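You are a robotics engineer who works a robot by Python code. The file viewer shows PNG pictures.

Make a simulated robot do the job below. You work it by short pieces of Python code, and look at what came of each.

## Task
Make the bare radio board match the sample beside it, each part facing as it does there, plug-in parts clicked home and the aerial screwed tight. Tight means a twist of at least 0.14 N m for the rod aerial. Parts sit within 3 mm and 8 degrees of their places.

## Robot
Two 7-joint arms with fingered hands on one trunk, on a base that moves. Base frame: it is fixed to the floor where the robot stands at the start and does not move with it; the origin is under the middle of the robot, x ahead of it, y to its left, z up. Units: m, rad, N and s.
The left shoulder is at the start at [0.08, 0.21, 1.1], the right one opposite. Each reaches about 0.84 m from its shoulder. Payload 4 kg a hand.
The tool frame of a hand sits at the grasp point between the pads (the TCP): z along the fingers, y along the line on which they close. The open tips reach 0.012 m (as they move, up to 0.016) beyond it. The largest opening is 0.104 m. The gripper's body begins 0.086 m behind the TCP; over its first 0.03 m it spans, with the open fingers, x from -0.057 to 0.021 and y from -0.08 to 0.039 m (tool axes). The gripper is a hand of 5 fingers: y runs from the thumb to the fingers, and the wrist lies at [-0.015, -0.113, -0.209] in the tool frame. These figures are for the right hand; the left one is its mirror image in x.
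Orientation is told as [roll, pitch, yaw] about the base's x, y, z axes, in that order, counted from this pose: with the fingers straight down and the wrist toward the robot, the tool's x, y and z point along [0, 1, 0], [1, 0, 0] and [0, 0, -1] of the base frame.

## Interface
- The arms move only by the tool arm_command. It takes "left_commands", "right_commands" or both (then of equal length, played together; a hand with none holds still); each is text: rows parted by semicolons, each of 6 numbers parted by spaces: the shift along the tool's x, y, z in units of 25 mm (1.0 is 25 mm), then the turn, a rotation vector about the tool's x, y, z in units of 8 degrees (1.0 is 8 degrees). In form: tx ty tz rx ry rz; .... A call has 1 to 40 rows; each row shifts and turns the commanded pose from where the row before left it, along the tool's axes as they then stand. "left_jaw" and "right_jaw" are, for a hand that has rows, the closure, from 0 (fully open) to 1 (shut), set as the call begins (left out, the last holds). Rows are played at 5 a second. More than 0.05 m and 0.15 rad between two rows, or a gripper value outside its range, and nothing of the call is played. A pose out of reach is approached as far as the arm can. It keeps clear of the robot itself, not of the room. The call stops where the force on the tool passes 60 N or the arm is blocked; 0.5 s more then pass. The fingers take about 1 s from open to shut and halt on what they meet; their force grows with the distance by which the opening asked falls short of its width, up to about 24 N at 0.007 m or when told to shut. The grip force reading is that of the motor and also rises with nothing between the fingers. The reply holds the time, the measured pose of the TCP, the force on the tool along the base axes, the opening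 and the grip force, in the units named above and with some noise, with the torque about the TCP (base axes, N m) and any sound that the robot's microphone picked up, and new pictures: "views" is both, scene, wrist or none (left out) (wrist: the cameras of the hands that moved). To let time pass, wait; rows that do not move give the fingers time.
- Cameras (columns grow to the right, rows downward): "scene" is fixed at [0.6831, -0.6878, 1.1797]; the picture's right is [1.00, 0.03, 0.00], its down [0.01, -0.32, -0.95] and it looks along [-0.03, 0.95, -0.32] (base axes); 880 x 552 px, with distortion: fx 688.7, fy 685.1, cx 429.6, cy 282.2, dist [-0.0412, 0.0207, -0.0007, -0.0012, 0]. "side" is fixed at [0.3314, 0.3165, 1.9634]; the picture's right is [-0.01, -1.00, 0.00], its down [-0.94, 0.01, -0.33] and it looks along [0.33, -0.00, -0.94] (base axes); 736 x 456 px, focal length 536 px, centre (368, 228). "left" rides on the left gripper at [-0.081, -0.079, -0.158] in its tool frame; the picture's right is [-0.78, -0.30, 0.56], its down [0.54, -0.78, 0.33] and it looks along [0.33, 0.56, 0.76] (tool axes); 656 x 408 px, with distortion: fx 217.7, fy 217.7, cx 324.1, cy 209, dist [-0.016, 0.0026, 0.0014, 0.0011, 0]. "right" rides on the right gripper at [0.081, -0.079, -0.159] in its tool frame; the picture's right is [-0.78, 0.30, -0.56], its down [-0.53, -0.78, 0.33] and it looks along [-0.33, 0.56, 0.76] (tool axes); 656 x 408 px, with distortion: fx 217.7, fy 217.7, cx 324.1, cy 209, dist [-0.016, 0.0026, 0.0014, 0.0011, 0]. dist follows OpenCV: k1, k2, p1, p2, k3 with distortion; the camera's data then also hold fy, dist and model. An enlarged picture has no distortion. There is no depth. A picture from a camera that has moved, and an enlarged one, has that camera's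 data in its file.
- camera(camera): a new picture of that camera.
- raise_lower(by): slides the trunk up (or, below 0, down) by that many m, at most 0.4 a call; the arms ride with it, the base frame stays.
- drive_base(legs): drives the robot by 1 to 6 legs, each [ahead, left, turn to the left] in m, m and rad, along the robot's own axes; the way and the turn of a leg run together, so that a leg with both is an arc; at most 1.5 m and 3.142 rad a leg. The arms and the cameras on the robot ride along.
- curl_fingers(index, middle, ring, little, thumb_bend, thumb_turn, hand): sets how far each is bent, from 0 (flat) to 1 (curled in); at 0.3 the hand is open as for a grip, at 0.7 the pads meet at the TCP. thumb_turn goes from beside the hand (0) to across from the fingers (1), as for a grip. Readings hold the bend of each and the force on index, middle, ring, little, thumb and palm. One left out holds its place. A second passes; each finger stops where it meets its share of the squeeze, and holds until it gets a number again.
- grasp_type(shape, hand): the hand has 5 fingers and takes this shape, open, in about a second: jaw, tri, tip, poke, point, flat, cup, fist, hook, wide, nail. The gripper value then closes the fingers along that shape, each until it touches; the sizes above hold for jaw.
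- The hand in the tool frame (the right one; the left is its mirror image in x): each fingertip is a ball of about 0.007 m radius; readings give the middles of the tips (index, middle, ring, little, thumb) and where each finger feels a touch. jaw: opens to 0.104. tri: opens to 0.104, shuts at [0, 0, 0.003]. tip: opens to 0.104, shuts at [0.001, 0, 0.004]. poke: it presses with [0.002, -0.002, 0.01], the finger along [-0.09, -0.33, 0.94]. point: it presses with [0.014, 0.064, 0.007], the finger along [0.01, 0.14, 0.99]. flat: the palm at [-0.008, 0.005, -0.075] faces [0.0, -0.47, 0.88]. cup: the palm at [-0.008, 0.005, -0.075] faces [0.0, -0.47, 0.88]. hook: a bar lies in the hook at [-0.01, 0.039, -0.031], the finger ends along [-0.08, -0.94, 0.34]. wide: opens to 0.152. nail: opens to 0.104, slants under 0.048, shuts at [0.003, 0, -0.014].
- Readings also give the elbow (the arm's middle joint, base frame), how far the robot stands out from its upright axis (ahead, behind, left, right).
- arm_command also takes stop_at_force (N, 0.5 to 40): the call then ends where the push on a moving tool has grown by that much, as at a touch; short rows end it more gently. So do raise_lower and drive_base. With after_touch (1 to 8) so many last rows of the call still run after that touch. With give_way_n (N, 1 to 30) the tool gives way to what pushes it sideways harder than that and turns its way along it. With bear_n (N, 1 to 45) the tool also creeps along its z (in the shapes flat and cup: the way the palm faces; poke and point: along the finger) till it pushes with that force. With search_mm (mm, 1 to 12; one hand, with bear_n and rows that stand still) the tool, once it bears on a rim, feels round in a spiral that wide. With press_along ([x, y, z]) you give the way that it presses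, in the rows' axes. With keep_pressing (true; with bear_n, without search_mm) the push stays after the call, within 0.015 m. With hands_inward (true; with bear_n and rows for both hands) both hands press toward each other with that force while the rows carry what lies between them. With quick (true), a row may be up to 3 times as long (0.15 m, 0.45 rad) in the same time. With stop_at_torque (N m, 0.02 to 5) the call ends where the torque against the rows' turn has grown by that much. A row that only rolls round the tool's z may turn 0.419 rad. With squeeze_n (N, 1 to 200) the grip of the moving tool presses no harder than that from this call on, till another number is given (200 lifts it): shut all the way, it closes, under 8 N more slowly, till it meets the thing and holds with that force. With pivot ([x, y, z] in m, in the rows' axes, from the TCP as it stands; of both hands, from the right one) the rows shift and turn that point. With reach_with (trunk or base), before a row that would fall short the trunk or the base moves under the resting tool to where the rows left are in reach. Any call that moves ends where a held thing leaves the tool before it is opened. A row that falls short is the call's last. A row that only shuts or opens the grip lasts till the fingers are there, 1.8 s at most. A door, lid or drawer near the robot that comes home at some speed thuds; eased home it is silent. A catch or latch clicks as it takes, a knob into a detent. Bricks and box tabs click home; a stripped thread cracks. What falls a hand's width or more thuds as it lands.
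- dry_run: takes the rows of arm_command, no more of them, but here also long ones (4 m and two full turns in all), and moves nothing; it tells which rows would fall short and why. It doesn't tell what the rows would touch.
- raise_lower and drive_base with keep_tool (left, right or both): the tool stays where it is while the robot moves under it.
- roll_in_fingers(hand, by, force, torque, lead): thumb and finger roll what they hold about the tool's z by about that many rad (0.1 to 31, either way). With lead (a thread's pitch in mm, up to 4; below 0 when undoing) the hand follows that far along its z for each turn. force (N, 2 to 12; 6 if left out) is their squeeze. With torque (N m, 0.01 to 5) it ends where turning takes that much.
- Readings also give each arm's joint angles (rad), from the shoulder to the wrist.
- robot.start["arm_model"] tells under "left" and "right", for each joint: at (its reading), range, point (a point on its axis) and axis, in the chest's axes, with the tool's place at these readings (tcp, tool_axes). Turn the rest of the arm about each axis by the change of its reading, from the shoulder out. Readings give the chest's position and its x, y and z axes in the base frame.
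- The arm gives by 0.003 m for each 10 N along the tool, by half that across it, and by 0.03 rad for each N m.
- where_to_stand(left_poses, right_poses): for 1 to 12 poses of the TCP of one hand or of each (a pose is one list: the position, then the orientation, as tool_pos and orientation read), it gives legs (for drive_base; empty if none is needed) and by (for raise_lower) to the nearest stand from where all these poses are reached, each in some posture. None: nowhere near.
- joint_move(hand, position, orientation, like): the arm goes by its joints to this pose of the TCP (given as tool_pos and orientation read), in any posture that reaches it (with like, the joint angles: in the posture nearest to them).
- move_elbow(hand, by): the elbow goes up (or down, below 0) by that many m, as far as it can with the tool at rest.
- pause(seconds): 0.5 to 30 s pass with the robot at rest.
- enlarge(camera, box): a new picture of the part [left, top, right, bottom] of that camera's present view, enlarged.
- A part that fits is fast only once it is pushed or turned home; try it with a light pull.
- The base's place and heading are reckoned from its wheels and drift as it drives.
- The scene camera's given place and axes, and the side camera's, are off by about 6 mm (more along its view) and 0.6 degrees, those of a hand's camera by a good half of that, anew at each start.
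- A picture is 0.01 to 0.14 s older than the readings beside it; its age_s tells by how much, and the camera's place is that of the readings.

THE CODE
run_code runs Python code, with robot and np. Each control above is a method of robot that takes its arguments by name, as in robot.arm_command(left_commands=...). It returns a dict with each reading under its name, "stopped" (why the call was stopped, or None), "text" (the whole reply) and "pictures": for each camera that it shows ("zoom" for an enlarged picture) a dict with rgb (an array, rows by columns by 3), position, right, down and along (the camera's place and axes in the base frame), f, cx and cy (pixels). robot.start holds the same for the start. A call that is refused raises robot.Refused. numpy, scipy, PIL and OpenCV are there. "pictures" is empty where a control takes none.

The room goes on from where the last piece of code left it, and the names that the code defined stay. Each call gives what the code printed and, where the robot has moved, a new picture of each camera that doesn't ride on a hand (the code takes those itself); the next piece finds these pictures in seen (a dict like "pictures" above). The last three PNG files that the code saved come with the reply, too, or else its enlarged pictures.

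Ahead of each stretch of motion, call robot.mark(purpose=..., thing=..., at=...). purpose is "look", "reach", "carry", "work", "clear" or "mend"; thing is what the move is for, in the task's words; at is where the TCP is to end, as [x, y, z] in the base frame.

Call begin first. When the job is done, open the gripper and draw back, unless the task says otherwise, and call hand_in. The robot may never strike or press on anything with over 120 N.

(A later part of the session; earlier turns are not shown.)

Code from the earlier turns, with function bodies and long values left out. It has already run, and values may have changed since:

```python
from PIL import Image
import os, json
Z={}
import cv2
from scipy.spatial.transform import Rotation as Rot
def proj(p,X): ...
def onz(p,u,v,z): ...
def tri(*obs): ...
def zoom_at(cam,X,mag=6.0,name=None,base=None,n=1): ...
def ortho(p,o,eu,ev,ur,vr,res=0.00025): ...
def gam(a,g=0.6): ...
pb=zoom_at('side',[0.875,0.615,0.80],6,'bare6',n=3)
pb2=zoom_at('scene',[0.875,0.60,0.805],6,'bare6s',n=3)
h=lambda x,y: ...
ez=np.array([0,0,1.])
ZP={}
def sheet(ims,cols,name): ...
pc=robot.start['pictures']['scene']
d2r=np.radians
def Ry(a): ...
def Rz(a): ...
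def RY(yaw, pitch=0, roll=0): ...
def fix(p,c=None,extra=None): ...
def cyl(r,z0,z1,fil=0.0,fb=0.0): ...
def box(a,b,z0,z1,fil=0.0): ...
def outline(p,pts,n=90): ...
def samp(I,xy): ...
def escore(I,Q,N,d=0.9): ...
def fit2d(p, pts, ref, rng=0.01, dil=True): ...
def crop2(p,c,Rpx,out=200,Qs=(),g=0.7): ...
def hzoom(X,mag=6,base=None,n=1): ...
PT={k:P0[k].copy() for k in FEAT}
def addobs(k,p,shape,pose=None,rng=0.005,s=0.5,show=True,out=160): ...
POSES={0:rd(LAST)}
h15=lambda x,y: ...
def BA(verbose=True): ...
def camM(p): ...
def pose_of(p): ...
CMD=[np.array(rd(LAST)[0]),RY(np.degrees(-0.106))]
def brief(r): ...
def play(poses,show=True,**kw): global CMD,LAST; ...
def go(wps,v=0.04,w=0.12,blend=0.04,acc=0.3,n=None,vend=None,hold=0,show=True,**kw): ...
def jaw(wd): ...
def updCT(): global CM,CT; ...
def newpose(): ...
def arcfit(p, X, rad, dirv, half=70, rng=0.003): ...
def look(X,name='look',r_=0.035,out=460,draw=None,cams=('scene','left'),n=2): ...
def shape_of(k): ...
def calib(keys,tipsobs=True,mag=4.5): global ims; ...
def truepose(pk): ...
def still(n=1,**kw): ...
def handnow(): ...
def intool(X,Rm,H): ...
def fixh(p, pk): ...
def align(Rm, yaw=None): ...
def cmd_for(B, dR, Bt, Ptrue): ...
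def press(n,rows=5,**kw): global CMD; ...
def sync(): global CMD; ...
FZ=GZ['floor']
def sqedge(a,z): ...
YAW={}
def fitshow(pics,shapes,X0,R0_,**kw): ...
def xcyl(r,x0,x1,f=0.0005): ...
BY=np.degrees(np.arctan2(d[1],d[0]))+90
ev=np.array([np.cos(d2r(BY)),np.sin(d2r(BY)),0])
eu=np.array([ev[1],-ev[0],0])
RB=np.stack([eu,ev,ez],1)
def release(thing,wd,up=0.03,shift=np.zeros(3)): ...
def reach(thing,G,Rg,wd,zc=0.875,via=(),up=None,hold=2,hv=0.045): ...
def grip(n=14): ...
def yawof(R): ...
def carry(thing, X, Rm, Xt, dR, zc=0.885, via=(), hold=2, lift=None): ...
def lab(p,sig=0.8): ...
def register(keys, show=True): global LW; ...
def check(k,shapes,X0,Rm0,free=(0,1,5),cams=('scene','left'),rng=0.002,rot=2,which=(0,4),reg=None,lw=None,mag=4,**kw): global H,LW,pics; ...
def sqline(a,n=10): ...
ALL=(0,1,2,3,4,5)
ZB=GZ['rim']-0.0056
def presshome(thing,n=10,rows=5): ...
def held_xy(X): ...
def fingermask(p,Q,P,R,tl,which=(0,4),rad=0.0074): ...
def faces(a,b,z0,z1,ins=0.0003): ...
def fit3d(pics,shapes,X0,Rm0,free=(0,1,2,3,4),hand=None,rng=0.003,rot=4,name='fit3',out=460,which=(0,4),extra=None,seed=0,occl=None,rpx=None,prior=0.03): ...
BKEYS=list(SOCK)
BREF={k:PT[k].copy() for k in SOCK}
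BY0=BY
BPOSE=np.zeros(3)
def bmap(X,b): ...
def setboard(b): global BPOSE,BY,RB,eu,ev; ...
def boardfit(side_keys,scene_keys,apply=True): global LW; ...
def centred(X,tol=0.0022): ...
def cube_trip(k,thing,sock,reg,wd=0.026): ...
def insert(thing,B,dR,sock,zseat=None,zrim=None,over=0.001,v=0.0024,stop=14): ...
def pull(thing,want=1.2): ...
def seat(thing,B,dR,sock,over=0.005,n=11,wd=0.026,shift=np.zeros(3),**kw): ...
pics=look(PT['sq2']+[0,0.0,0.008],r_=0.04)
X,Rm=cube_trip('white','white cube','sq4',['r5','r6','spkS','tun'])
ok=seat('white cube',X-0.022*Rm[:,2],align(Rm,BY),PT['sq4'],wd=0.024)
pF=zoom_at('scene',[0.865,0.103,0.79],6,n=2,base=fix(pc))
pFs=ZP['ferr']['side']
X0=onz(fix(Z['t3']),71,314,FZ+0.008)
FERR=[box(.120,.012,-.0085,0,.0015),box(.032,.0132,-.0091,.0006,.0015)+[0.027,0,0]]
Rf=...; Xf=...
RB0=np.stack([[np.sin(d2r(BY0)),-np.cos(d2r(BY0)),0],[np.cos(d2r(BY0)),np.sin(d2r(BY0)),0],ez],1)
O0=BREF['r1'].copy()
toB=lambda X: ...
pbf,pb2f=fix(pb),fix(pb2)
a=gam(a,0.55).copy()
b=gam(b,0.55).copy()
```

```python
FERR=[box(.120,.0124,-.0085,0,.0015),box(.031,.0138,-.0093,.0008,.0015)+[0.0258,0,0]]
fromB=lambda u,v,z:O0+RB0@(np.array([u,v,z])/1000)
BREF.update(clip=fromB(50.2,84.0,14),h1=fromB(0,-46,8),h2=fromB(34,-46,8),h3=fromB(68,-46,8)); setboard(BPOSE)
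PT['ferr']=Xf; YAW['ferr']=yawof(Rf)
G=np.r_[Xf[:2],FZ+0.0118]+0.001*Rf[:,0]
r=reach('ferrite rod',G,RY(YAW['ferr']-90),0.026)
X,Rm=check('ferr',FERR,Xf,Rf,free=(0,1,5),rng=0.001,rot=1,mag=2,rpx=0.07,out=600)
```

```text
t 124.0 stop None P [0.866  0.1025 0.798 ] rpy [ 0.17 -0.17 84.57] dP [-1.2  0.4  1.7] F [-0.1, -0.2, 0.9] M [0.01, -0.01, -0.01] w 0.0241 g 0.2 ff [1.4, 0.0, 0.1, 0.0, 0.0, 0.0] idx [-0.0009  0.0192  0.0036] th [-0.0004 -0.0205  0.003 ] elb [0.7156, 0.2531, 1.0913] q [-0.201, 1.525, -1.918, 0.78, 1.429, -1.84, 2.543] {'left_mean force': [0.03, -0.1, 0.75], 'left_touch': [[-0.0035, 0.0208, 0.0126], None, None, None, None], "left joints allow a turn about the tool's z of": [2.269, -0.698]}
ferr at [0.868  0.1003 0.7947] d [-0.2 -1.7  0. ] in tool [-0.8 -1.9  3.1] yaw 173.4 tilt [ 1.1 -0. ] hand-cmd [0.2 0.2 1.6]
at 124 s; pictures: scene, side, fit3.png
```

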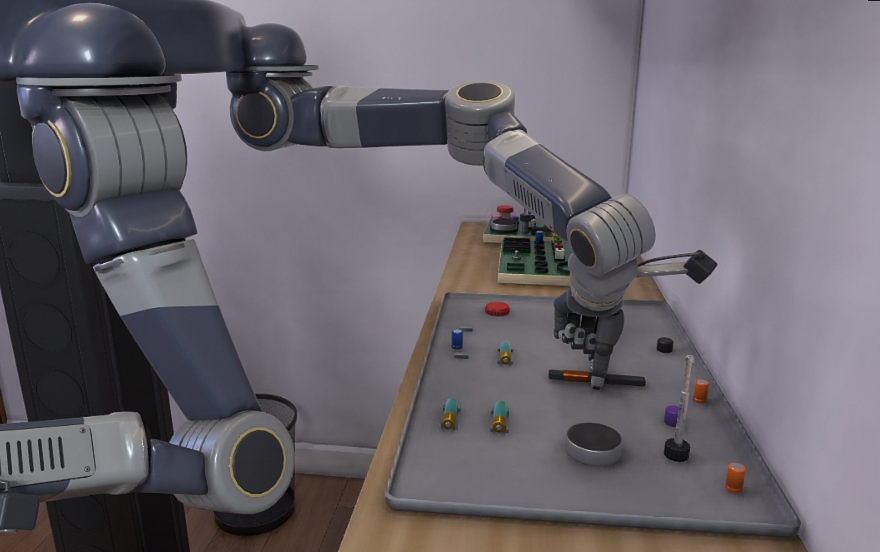

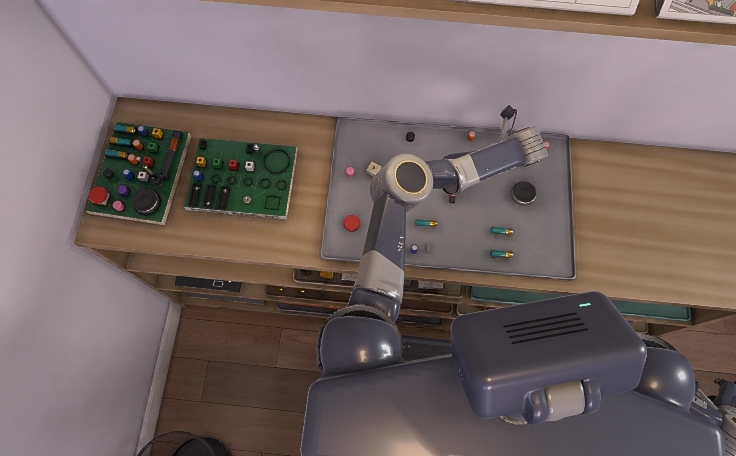

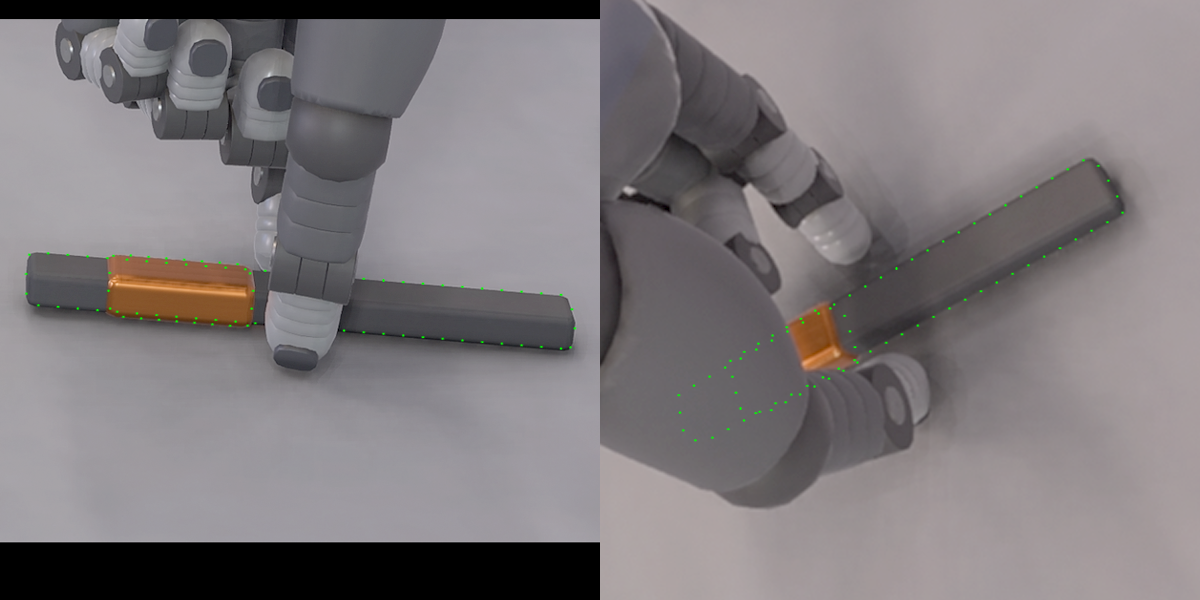

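```python
r=play([(CMD[0]+[0,0,-0.0007],CMD[1])],left_jaw=1.0,squeeze_n=12)
X,Rm=check('ferr',FERR,Xf,Rf,free=(0,1,2,4,5),rng=0.002,rot=2,mag=2,rpx=0.07,out=600)
```

```text
t 124.7 stop None P [0.866  0.1024 0.7979] rpy [ 0.23 -0.34 84.74] dP [-1.2  0.3  2.3] F [-0.4, 1.7, 4.8] M [0.1, -0.02, -0.01] w 0.0052 g 1.7 ff [5.8, 0.0, 0.0, 0.1, 1.1, 0.0] idx [-0.0008  0.0126  0.0046] th [-0.0005 -0.0139  0.0036] elb [0.7156, 0.2531, 1.0913] q [-0.202, 1.525, -1.918, 0.775, 1.428, -1.841, 2.541] {'left_touch': [[-0.0028, 0.0142, 0.0117], None, None, None, [0.0001, -0.0068, 0.0031]], "left joints allow a turn about the tool's z of": [2.269, -0.698]}
ferr at [0.8683 0.1035 0.7937] d [ 0.2  1.5 -1. ] in tool [-0.8 -0.1  4.1] yaw 174.2 tilt [ 0.8 -0. ] hand-cmd [0.4 1.6 2.2]
at 125 s; pictures: scene, side, fit3.png
```

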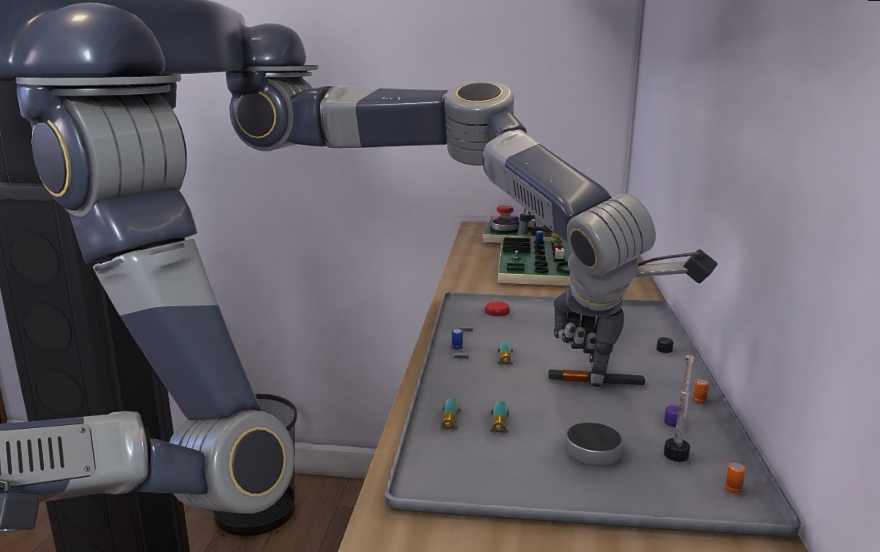

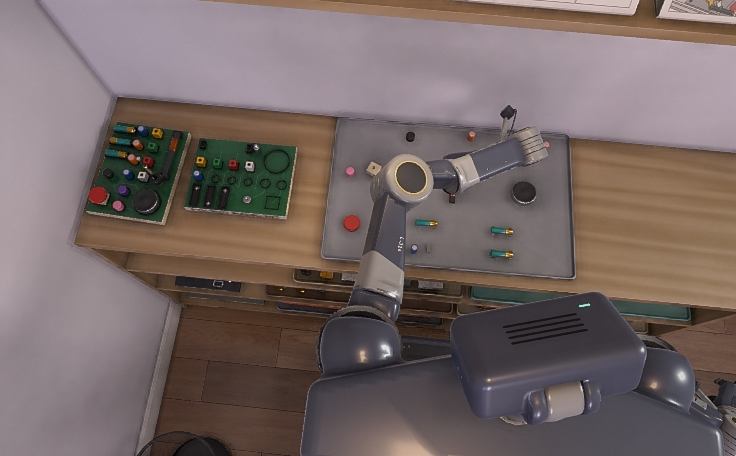

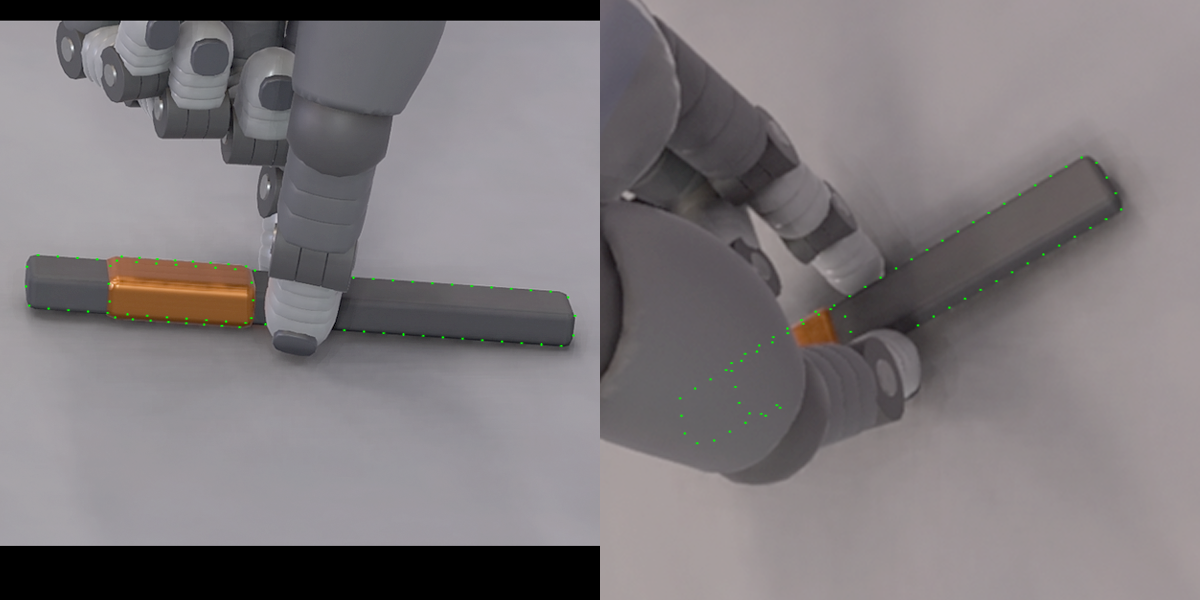

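```python
p=(CMD[0]+[0,0,0.0008],CMD[1]); r=play([p,p,p,p])
X,Rm=check('ferr',FERR,Xf,Rf,free=ALL,rng=0.002,rot=2,mag=2,rpx=0.07,out=600)
```

```text
t 125.7 stop None P [0.8676 0.1023 0.7978] rpy [ 0.23 -0.34 84.74] dP [0.4 0.2 1.4] F [1.1, 0.4, 3.1] M [0.06, -0.04, 0.01] w 0.0045 g 12.0 ff [15.5, 0.0, 0.0, 0.0, 11.8, 0.0] idx [-0.0008  0.0085  0.0054] th [ 0.0003 -0.0128  0.0031] elb [0.717, 0.2533, 1.0922] q [-0.204, 1.525, -1.918, 0.773, 1.429, -1.841, 2.541] {'left_mean force': [-0.03, 0.82, 3.22], 'left_touch': [[-0.0016, 0.007, 0.0063], None, None, None, [-0.0003, -0.0076, 0.0024]], "left joints allow a turn about the tool's z of": [2.269, -0.698]}
ferr at [0.8683 0.1012 0.7946] d [ 0.2 -0.8 -0.1] in tool [-0.7 -1.9  2.7] yaw 173.2 tilt [ 0.2 -0. ] hand-cmd [0.7 1.  0.9]
at 126 s; pictures: scene, side, fit3.png
```

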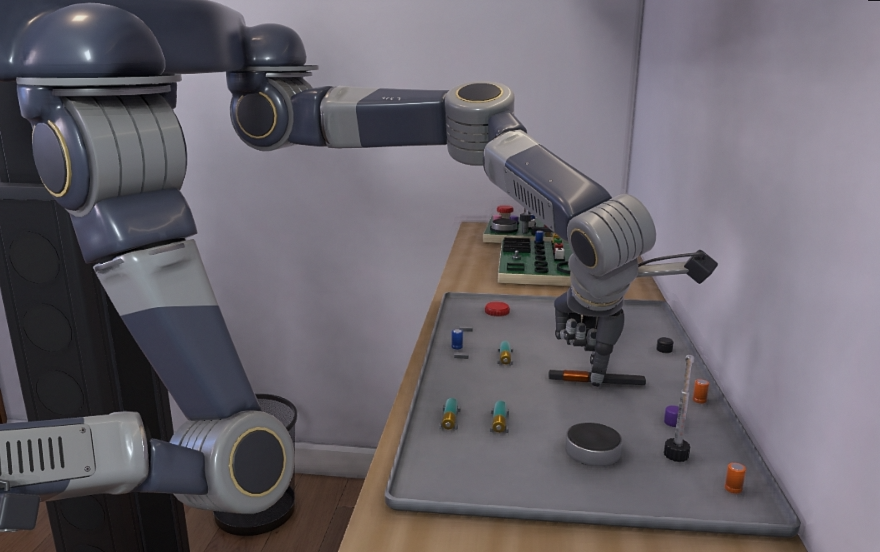

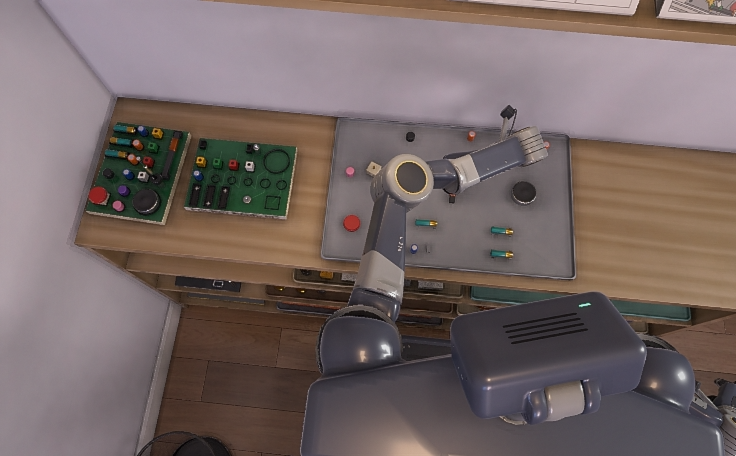

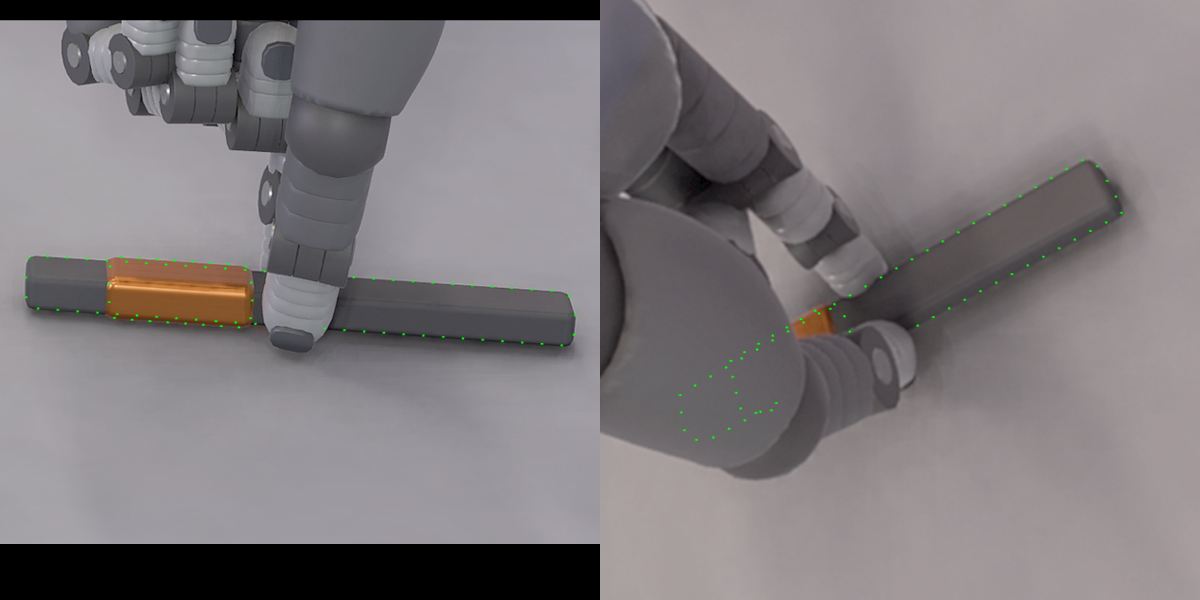

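```python
robot.mark(purpose='carry',thing='ferrite rod',at=list(CMD[0]+[0,0,0.018]))
r=go([(CMD[0]+[0,0,0.018],CMD[1])],v=0.008,acc=0.5,hold=1)
X,Rm=check('ferr',FERR+[(np.array([[x,y,0] for x in(-.0585,.0095) for y in(-.005,.005)]),np.array([0,0,1.]))],X+[0,0,0.017],Rm,free=ALL,rng=0.002,rot=4,mag=2,rpx=0.07,out=600)
```

```text
t 126.8 stop None P [0.8671 0.1017 0.8139] rpy [ 0.17 -0.17 84.68] dP [-0.1 -0.4 -0.5] F [0.1, -0.6, -0.7] M [-0.01, 0.0, -0.04] w 0.0044 g 12.2 ff [12.0, 0.0, 0.0, 0.1, 11.9, 0.0] idx [-0.0008  0.0085  0.0054] th [ 0.0003 -0.0128  0.0031] elb [0.7198, 0.2547, 1.1038] q [-0.199, 1.569, -1.929, 0.792, 1.466, -1.859, 2.536] {'left_touch': [[-0.0001, 0.0046, 0.005], None, None, None, [-0.0002, -0.0082, 0.0027]], "left joints allow a turn about the tool's z of": [2.269, -0.524]}
ferr at [0.8684 0.1013 0.8107] d [ 0.   0.1 -0.9] in tool [ 0.5 -1.3  3.4] yaw 172.2 tilt [-1.4 -0.7] hand-cmd [ 1.9  0.5 -0.3]
at 127 s; pictures: scene, side, fit3.png
```

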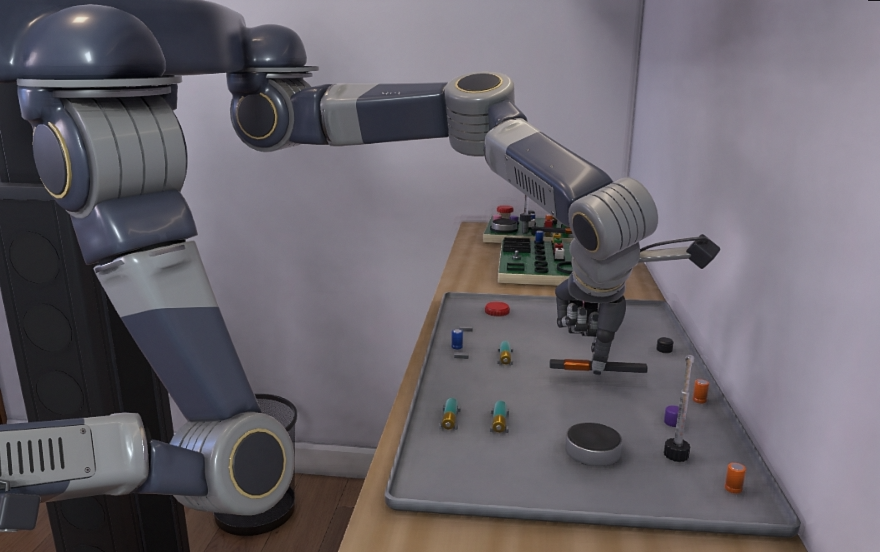

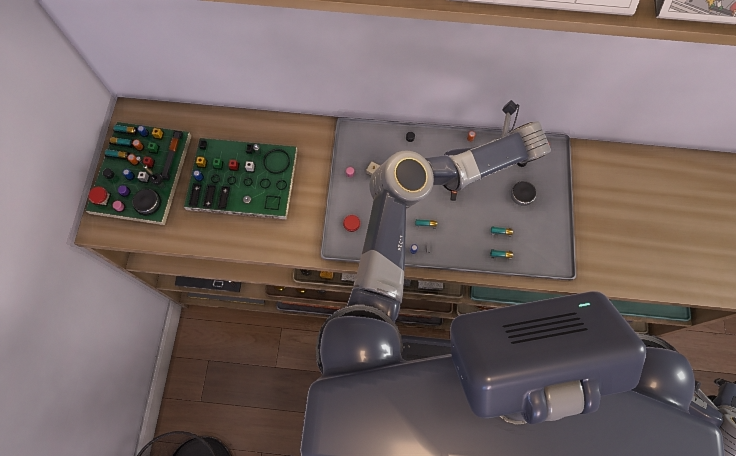

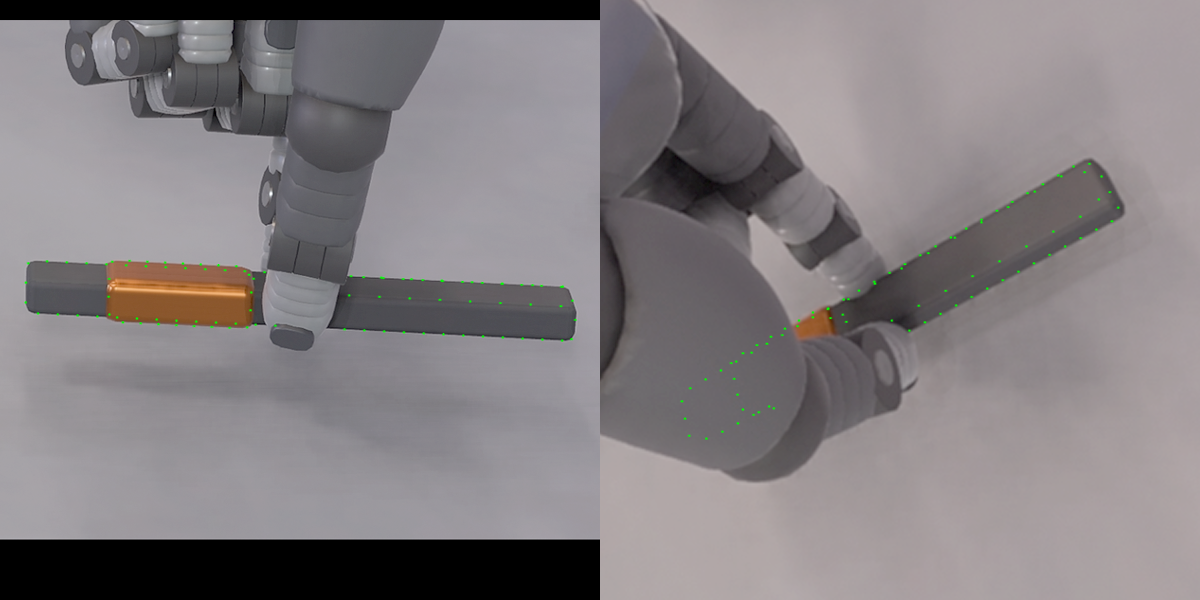

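```python
FERR3=FERR+[(np.array([[x,y,0] for x in(-.0585,.0095) for y in(-.005,.005)]),np.array([0,0,1.]))]
Rm0=Rz(d2r(173.0))@Ry(d2r(1.0))
X,Rm=carry('ferrite rod',X,Rm,PT['clip']+[0,0,0.006+0.0085],align(Rm,BY+90),zc=0.885)
boardfit(BKEYS,BKEYS)
def clipl(): 
    o=[]
    for s in(-1,1):
        for u0,v0,u1,v1 in [(63,-9.6,63,9.6),(50.5,9.6,63,9.6),(50.5,-9.6,63,-9.6)]: o+=[[s*(u0+(u1-u0)*t),v0+(v1-v0)*t,0] for t in np.linspace(0,1,8)]
    return np.array(o)/1000@RB.T+PT['clip']
X,Rm=check('ferr',FERR3,X,Rm,free=ALL,rng=0.002,rot=2,mag=2,rpx=0.075,out=600,cams=('scene','left','side'),reg=['r3','r4','r5','r6','spkS'],extra=[clipl()])
for s in(-1,1): print(np.round(RB.T@(X+Rm@[s*0.06,0,-0.0085]-PT['clip'])*1000,1))
```

```text
t 131.7 stop None P [0.9478 0.649  0.8345] rpy [ 1.32  1.15 -3.04] dP [-1.  -0.5  0.5] F [0.0, 0.1, -1.4] M [0.02, -0.02, 0.02] w 0.0044 g 11.9 ff [11.7, 0.0, 0.0, 0.0, 11.8, 0.0] idx [-0.0008  0.0085  0.0054] th [ 0.0003 -0.0128  0.0031] elb [0.5449, 0.5981, 1.0621] q [1.199, 1.443, -1.525, 0.803, 1.676, -0.92, -0.433] {'left_mean force': [-0.06, -0.18, -0.81], 'left_touch': [[-0.0011, 0.005, 0.0051], None, None, None, [0.0002, -0.008, 0.0031]], "left joints allow a turn about the tool's z of": [0.524, -1.92]}
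board [-0.38 -0.15] mm 0.16 deg [('si', 'r2', 0.82, 0.4), ('si', 'r3', 0.87, 0.1), ('si', 'r4', 0.9, 0.1), ('si', 'r5', 0.92, 0.2), ('si', 'r6', 0.94, 0.2), ('si', 'spkS', 0.98, 0.1), ('si', 'tun', 0.95, 0.1), ('si', 'pot', 0.95, 0.1), ('sc', 'r2', 0.95, 0.0), ('sc', 'r3', 0.97, 0.0), ('sc', 'r4', 0.98, 0.0), ('sc', 'r5', 0.98, 0.1), ('sc', 'r6', 0.98, 0.1), ('sc', 'spkS', 0.97, 0.2), ('sc', 'tun', 0.98, 0.1), ('sc', 'pot', 0.96, 0.3)]
reg [-0.1  0.2  0.4  0.  -0.1  0.1] {'r3': 0.4, 'r4': 0.4, 'r5': 0.1, 'r6': 0.1, 'spkS': 0.5}
ferr at [0.9478 0.6477 0.8317] d [-0.1 -0.6  1.4] in tool [-1.5 -1.2  2.9] yaw 85.6 tilt [ 2.7 -0.2] hand-cmd [ 0.4 -0.3  0.7]
[60.6  0.9  7.5]
[-59.4  -2.    7.4]
at 132 s; pictures: scene, side, reg.png, fit3.png
```

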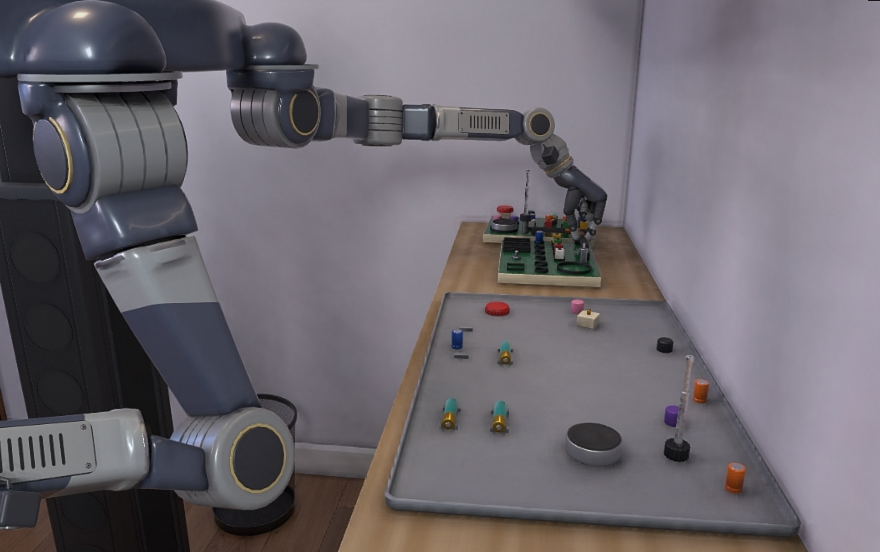

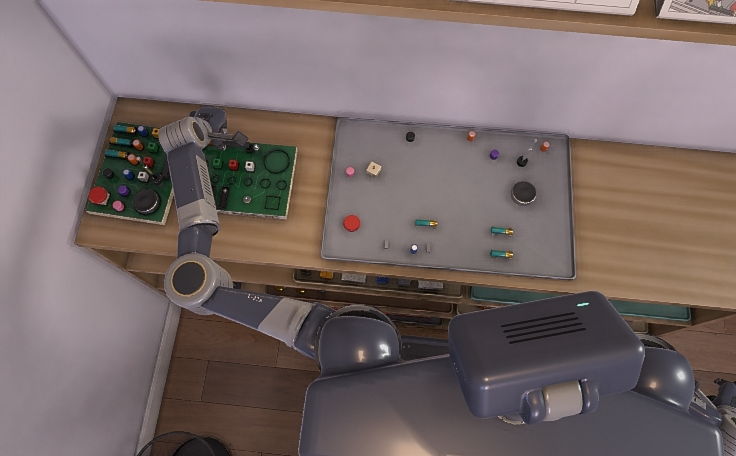

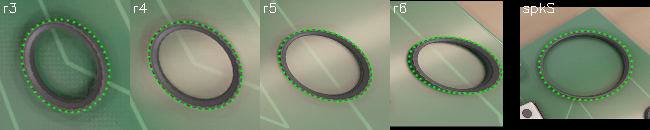

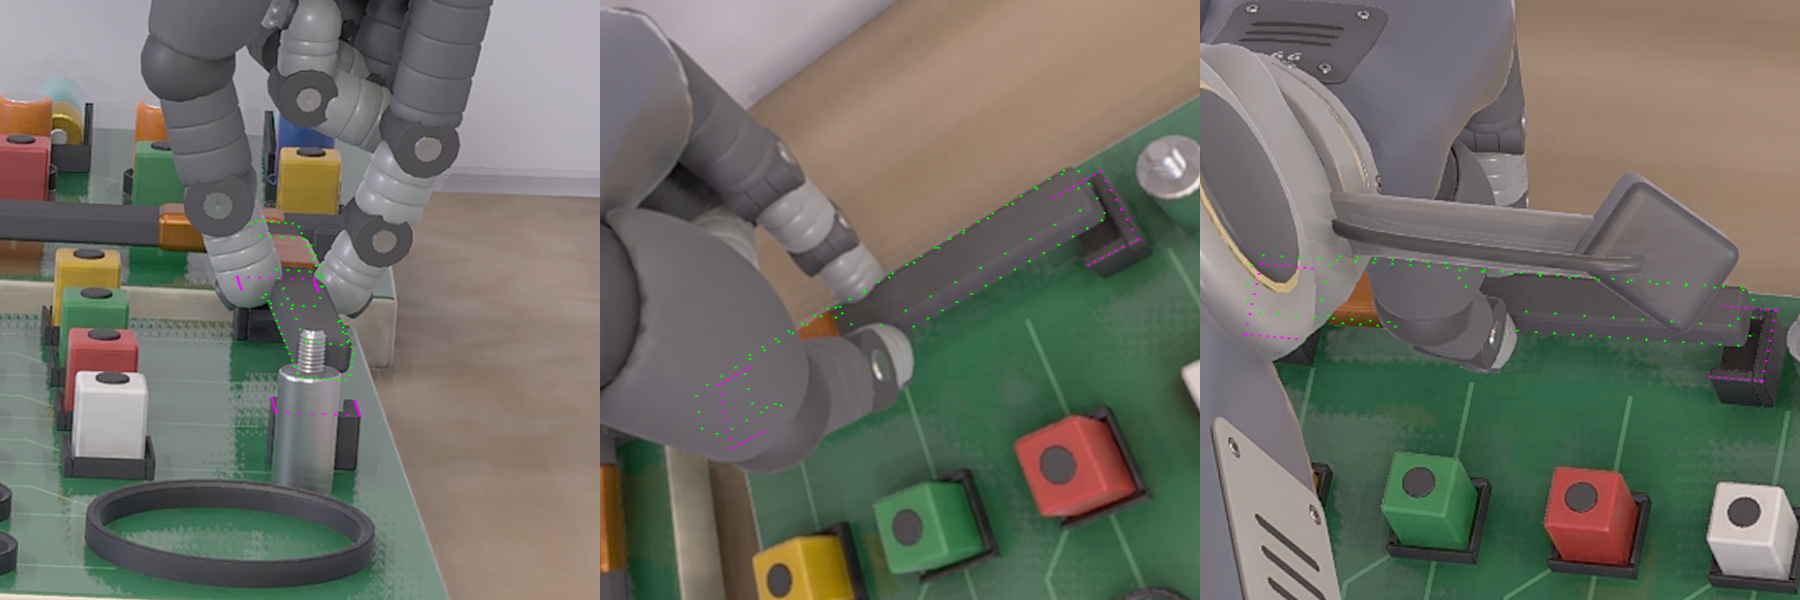

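```python
def overlay(p,shapes,X,Rm,C,r_,out=450,extra=(),n=400):
    p=p if p.get('fixed') else fix(p)
    Qs=[np.vstack([outline(p,(s[0] if isinstance(s,tuple) else s)@Rm.T+X,n)[0] for s in shapes])]+[np.repeat(proj(p,e),2,0) for e in extra]
    return crop2(p,proj(p,C)[0],r_*p['f']/np.linalg.norm(C-p['position']),out,Qs,0.5)
ims=[]
for c,s,r_ in (('scene',-0.055,0.018),('scene',0.025,0.018),('left',-0.055,0.02),('left',0.008,0.02),('side',-0.055,0.02),('side',0.03,0.025)):
    C=X+Rm@[s,0,-0.005]; p=pics[c] if c!='left' else fixh(hzoom(C,5,n=2),'now') if POSES.setdefault('now',handnow()[:2]) else None
    ims.append(overlay(p,FERR,X,Rm,C,r_,extra=[clipl()],n=200))
POSES.pop('now'); sheet(ims,3,'fits')
```

```text
at 132 s; pictures: fits.png
```

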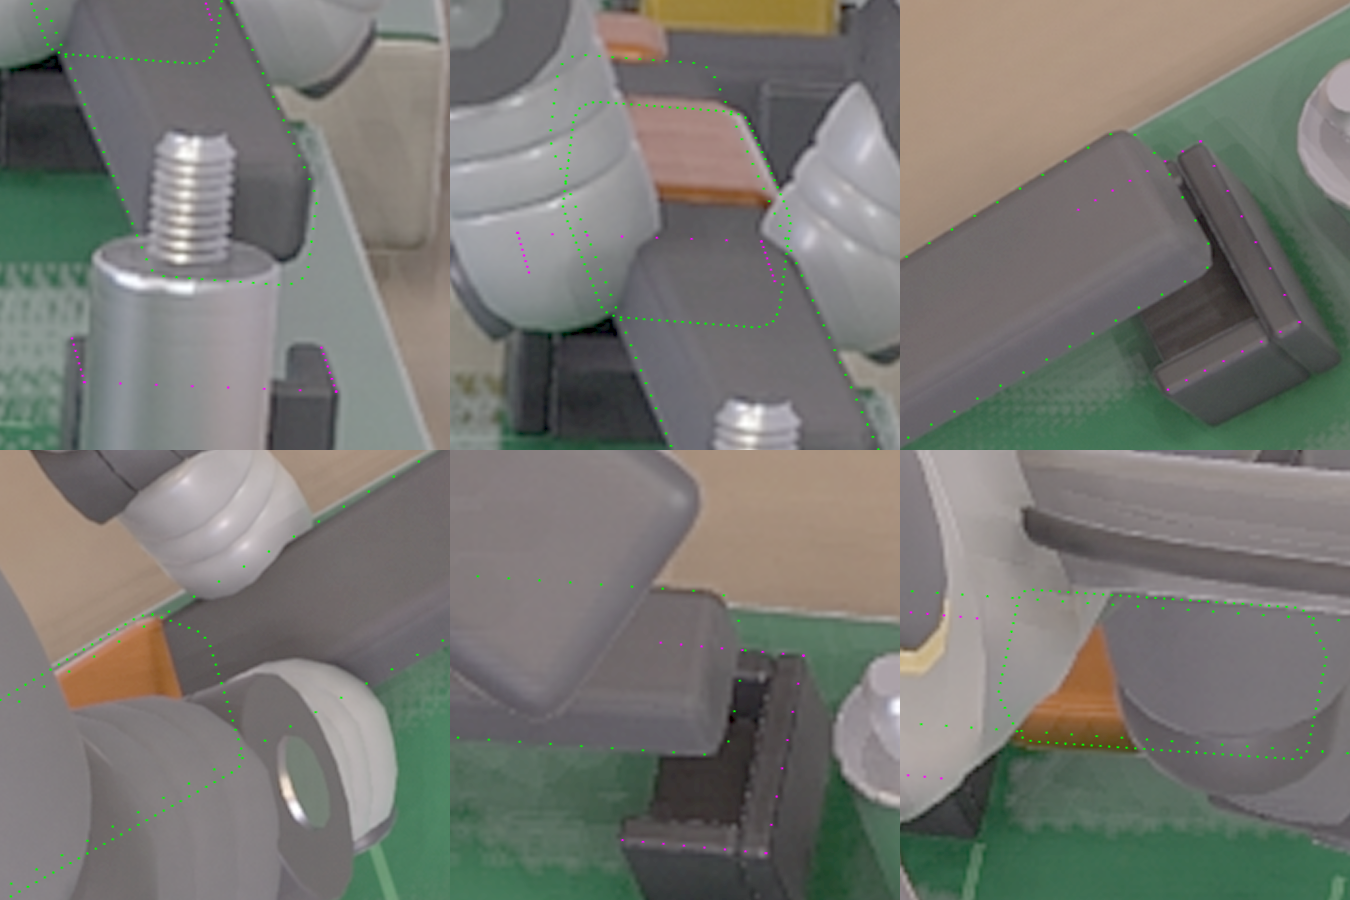

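```python
X2=X+RB@np.array([0.5,-0.3,0.6])/1000; Rm2=Rot.from_rotvec(-d2r(0.9)*ev).as_matrix()@Rz(d2r(-0.35))@Rm
for s in(-1,1): print(np.round(RB.T@(X2+Rm2@[s*0.06,0,-0.0085]-PT['clip'])*1000,1))
r=insert('ferrite rod',X2-0.0085*Rm2[:,2],align(Rm2,BY+90),PT['clip'],zseat=ZB+0.006,over=0.004,v=0.0022,stop=10)
pics=look(PT['clip']+0.03*eu,r_=0.05,cams=('scene','left','side'))
```

```text
[61.2  0.3  9. ]
[-58.8  -1.9   7.1]
t 134.3 stop None P [0.949  0.65   0.8191] rpy [ 2.64 -1.95 -4.24] dP [-0.2 -0.4  5.1] F [-0.1, 0.9, 4.4] M [-0.01, 0.02, -0.02] w 0.0044 g 12.0 ff [12.4, 0.0, 0.0, 0.0, 12.6, 0.0] idx [-0.0008  0.0085  0.0054] th [ 0.0003 -0.0128  0.0031] elb [0.5356, 0.5976, 1.0461] q [1.229, 1.389, -1.517, 0.836, 1.651, -0.845, -0.476] {'left_mean force': [-0.06, 0.79, 4.27], 'left_touch': [[-0.0017, 0.0052, 0.0055], None, None, None, [0.0, -0.0079, 0.003]], "left joints allow a turn about the tool's z of": [0.524, -2.094]}
at 134 s; pictures: scene, side, look.png
```

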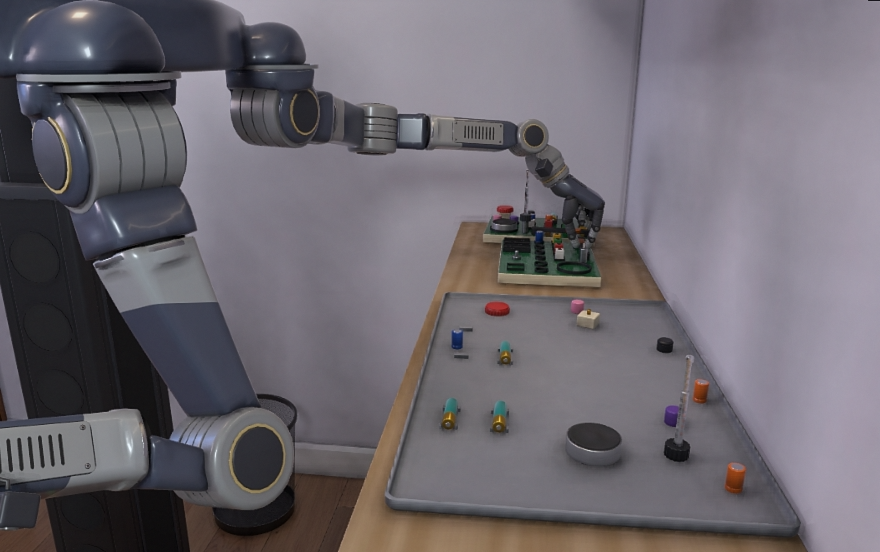

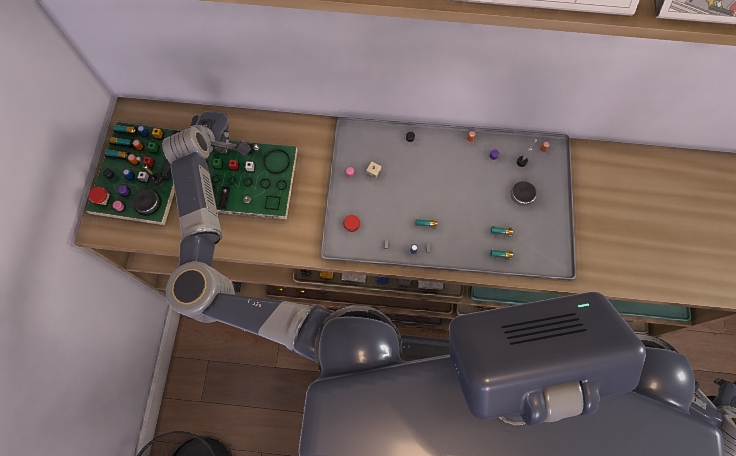

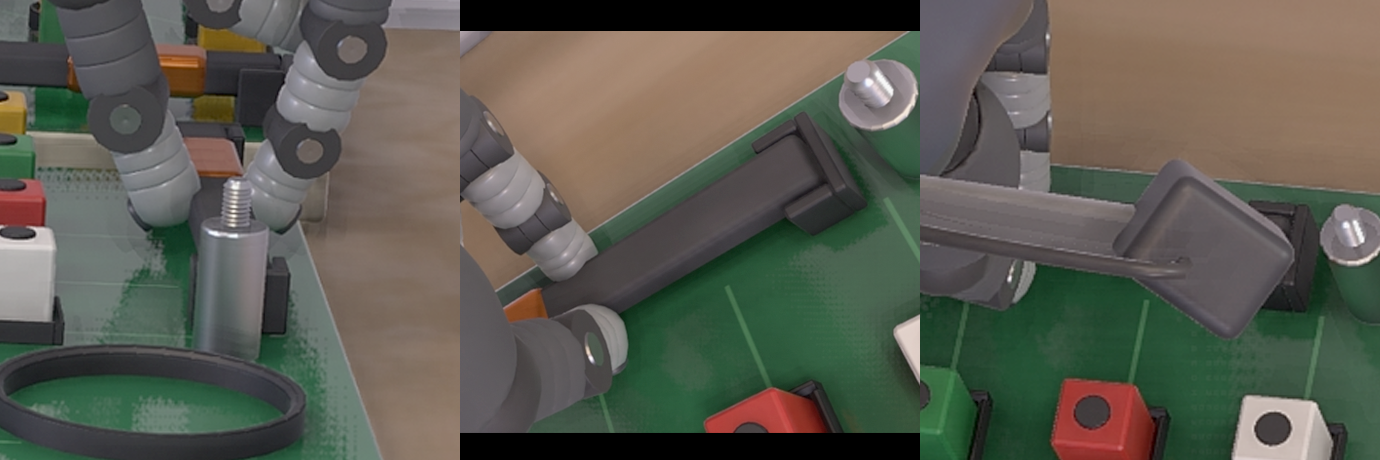

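```python
r=presshome('ferrite rod',11,5)
pics=look(PT['clip']+0.0*eu,r_=0.075,out=600,cams=('scene','left','side'))
```

```text
t 135.5 stop None P [0.9492 0.6501 0.8178] rpy [ 2.69 -2.23 -4.3 ] dP [-0.  -0.3  3.8] F [0.2, 1.3, 9.0] M [0.01, 0.03, 0.02] w 0.0044 g 12.0 ff [12.8, 0.1, 0.0, 0.0, 13.2, 0.0] idx [-0.0008  0.0085  0.0054] th [ 0.0003 -0.0128  0.0031] elb [0.5365, 0.5978, 1.0437] q [1.229, 1.384, -1.515, 0.836, 1.646, -0.84, -0.478] {'left_mean force': [-0.82, 1.02, 8.33], 'left_touch': [[-0.0005, 0.0048, 0.0049], None, None, None, [-0.0005, -0.0086, 0.0028]], "left joints allow a turn about the tool's z of": [0.524, -2.094]}
aim moved [-0.14 -0.73 -3.05]
at 136 s; pictures: scene, side, look.png
```

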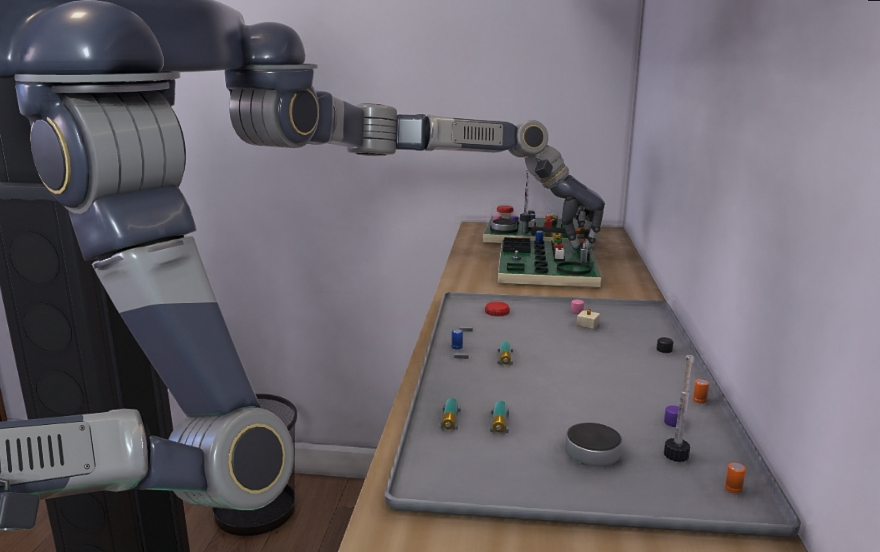

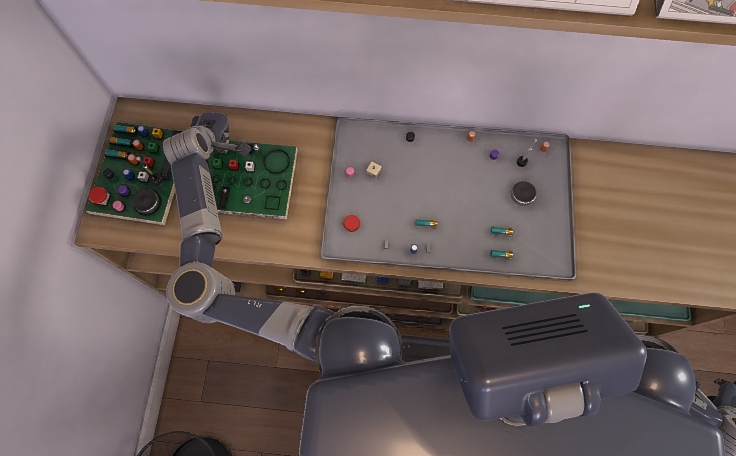

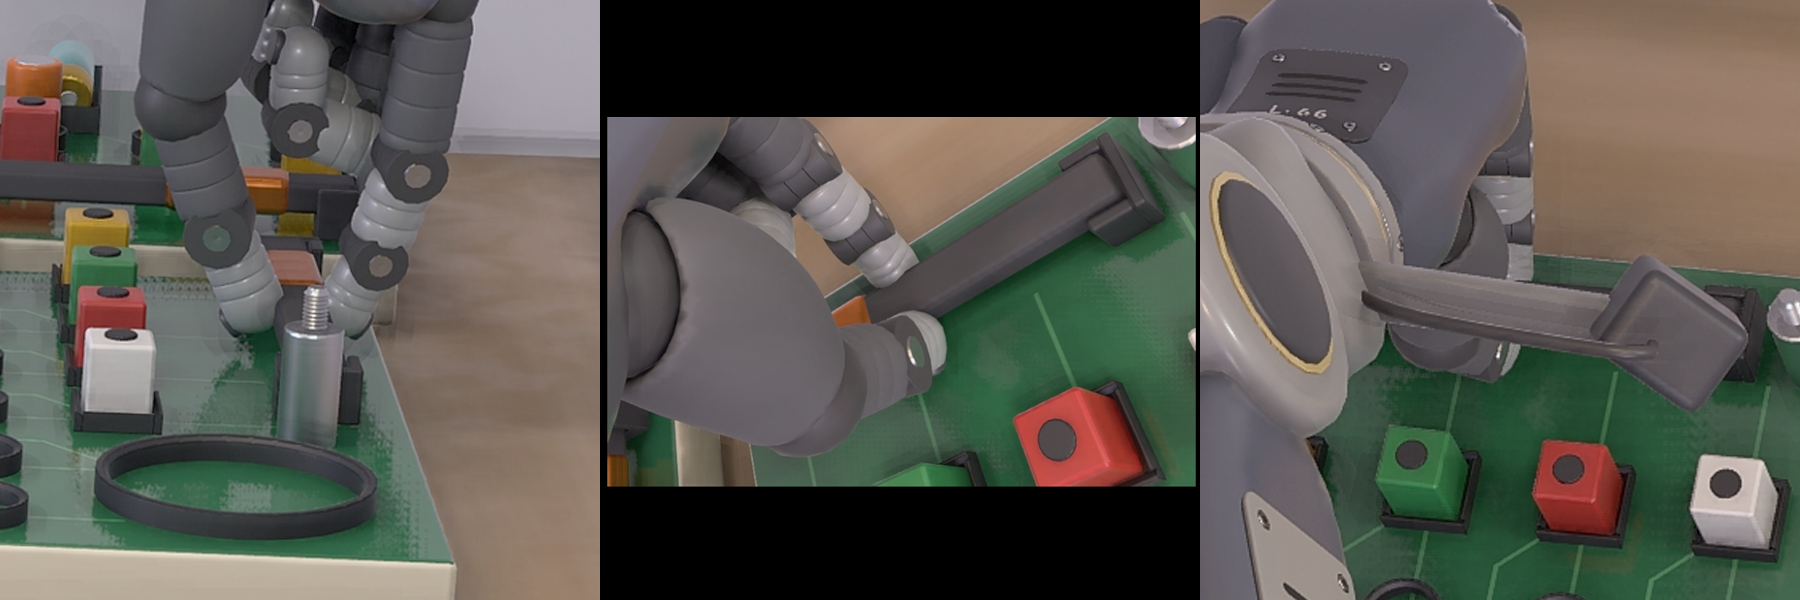

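```python
Xs0=tri((fix(Z['s1']),607,238),(fix(Z['s3']),685,340))[0]; print(Xs0,Xs0[2]-ZB)
FS=[box(.031,.0138,-.0093,.0008,.0015)+[0.0258,0,0],(np.array([[x,y,0] for x in(-.0585,.0095) for y in(-.005,.005)]),np.array([0,0,1.])),(np.array([[x,-.0062,z] for x in(-.05,.0095) for z in(-.008,-.001)]),np.array([0,-1,0.]))]
R_=Rz(d2r(-8.6)); Xs,Rs2=fit3d([Z['sample'],pb2],FS,np.r_[(Xs0-R_@[0.0258,0,0])[:2],ZB+0.0145],R_,free=(0,1,2,5),rng=0.002,rot=1,out=700,rpx=0.07,name='f1'); print('sample rod top',(Xs[2]-ZB)*1000,yawof(Rs2))
Xn=PT['clip'].copy(); Xn[2]=ZB+0.0145
X,Rm=check('ferr',FERR3,Xn,Rz(d2r(BY+90)),free=ALL,rng=0.002,rot=1.5,mag=2,rpx=0.075,out=700,reg=['r4','r5','r6','spkS'],extra=[clipl()]); print((X[2]-ZB)*1000)
for s in(-1,1): print(np.round(RB.T@(X+Rm@[s*0.06,0,0]-PT['clip'])*1000,1))
ims=[]
for c,s,r_ in (('scene',0.045,0.018),('left',-0.055,0.02)):
    C=X+Rm@[s,0,-0.005]; p=pics[c] if c!='left' else hzoom(C,5,n=2)
    ims.append(overlay(p,FERR,X,Rm,C,r_,out=600,extra=[clipl()],n=200))
sheet(ims,2,'fits'); os.remove('reg.png')
```

```text
[0.9507 0.7706 0.8172] 0.015407588111270965
sample rod top 14.953206779517725 -9.054529762837536
reg [ 0.4 -0.2 -0.1 -0.2  0.9 -0.4] {'r4': 0.4, 'r5': 0.2, 'spkS': 0.6}
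ferr at [0.9483 0.6485 0.8172] d [0.3 0.2 0.9] in tool [-1.7 -1.5 -0.3] yaw 83.1 tilt [0.5 0. ] hand-cmd [0.9 0.4 6. ]
15.39713103934448
[59.8 -0.9  1.5]
[-60.2   1.4   1.3]
at 136 s; pictures: f1.png, fit3.png, fits.png
```

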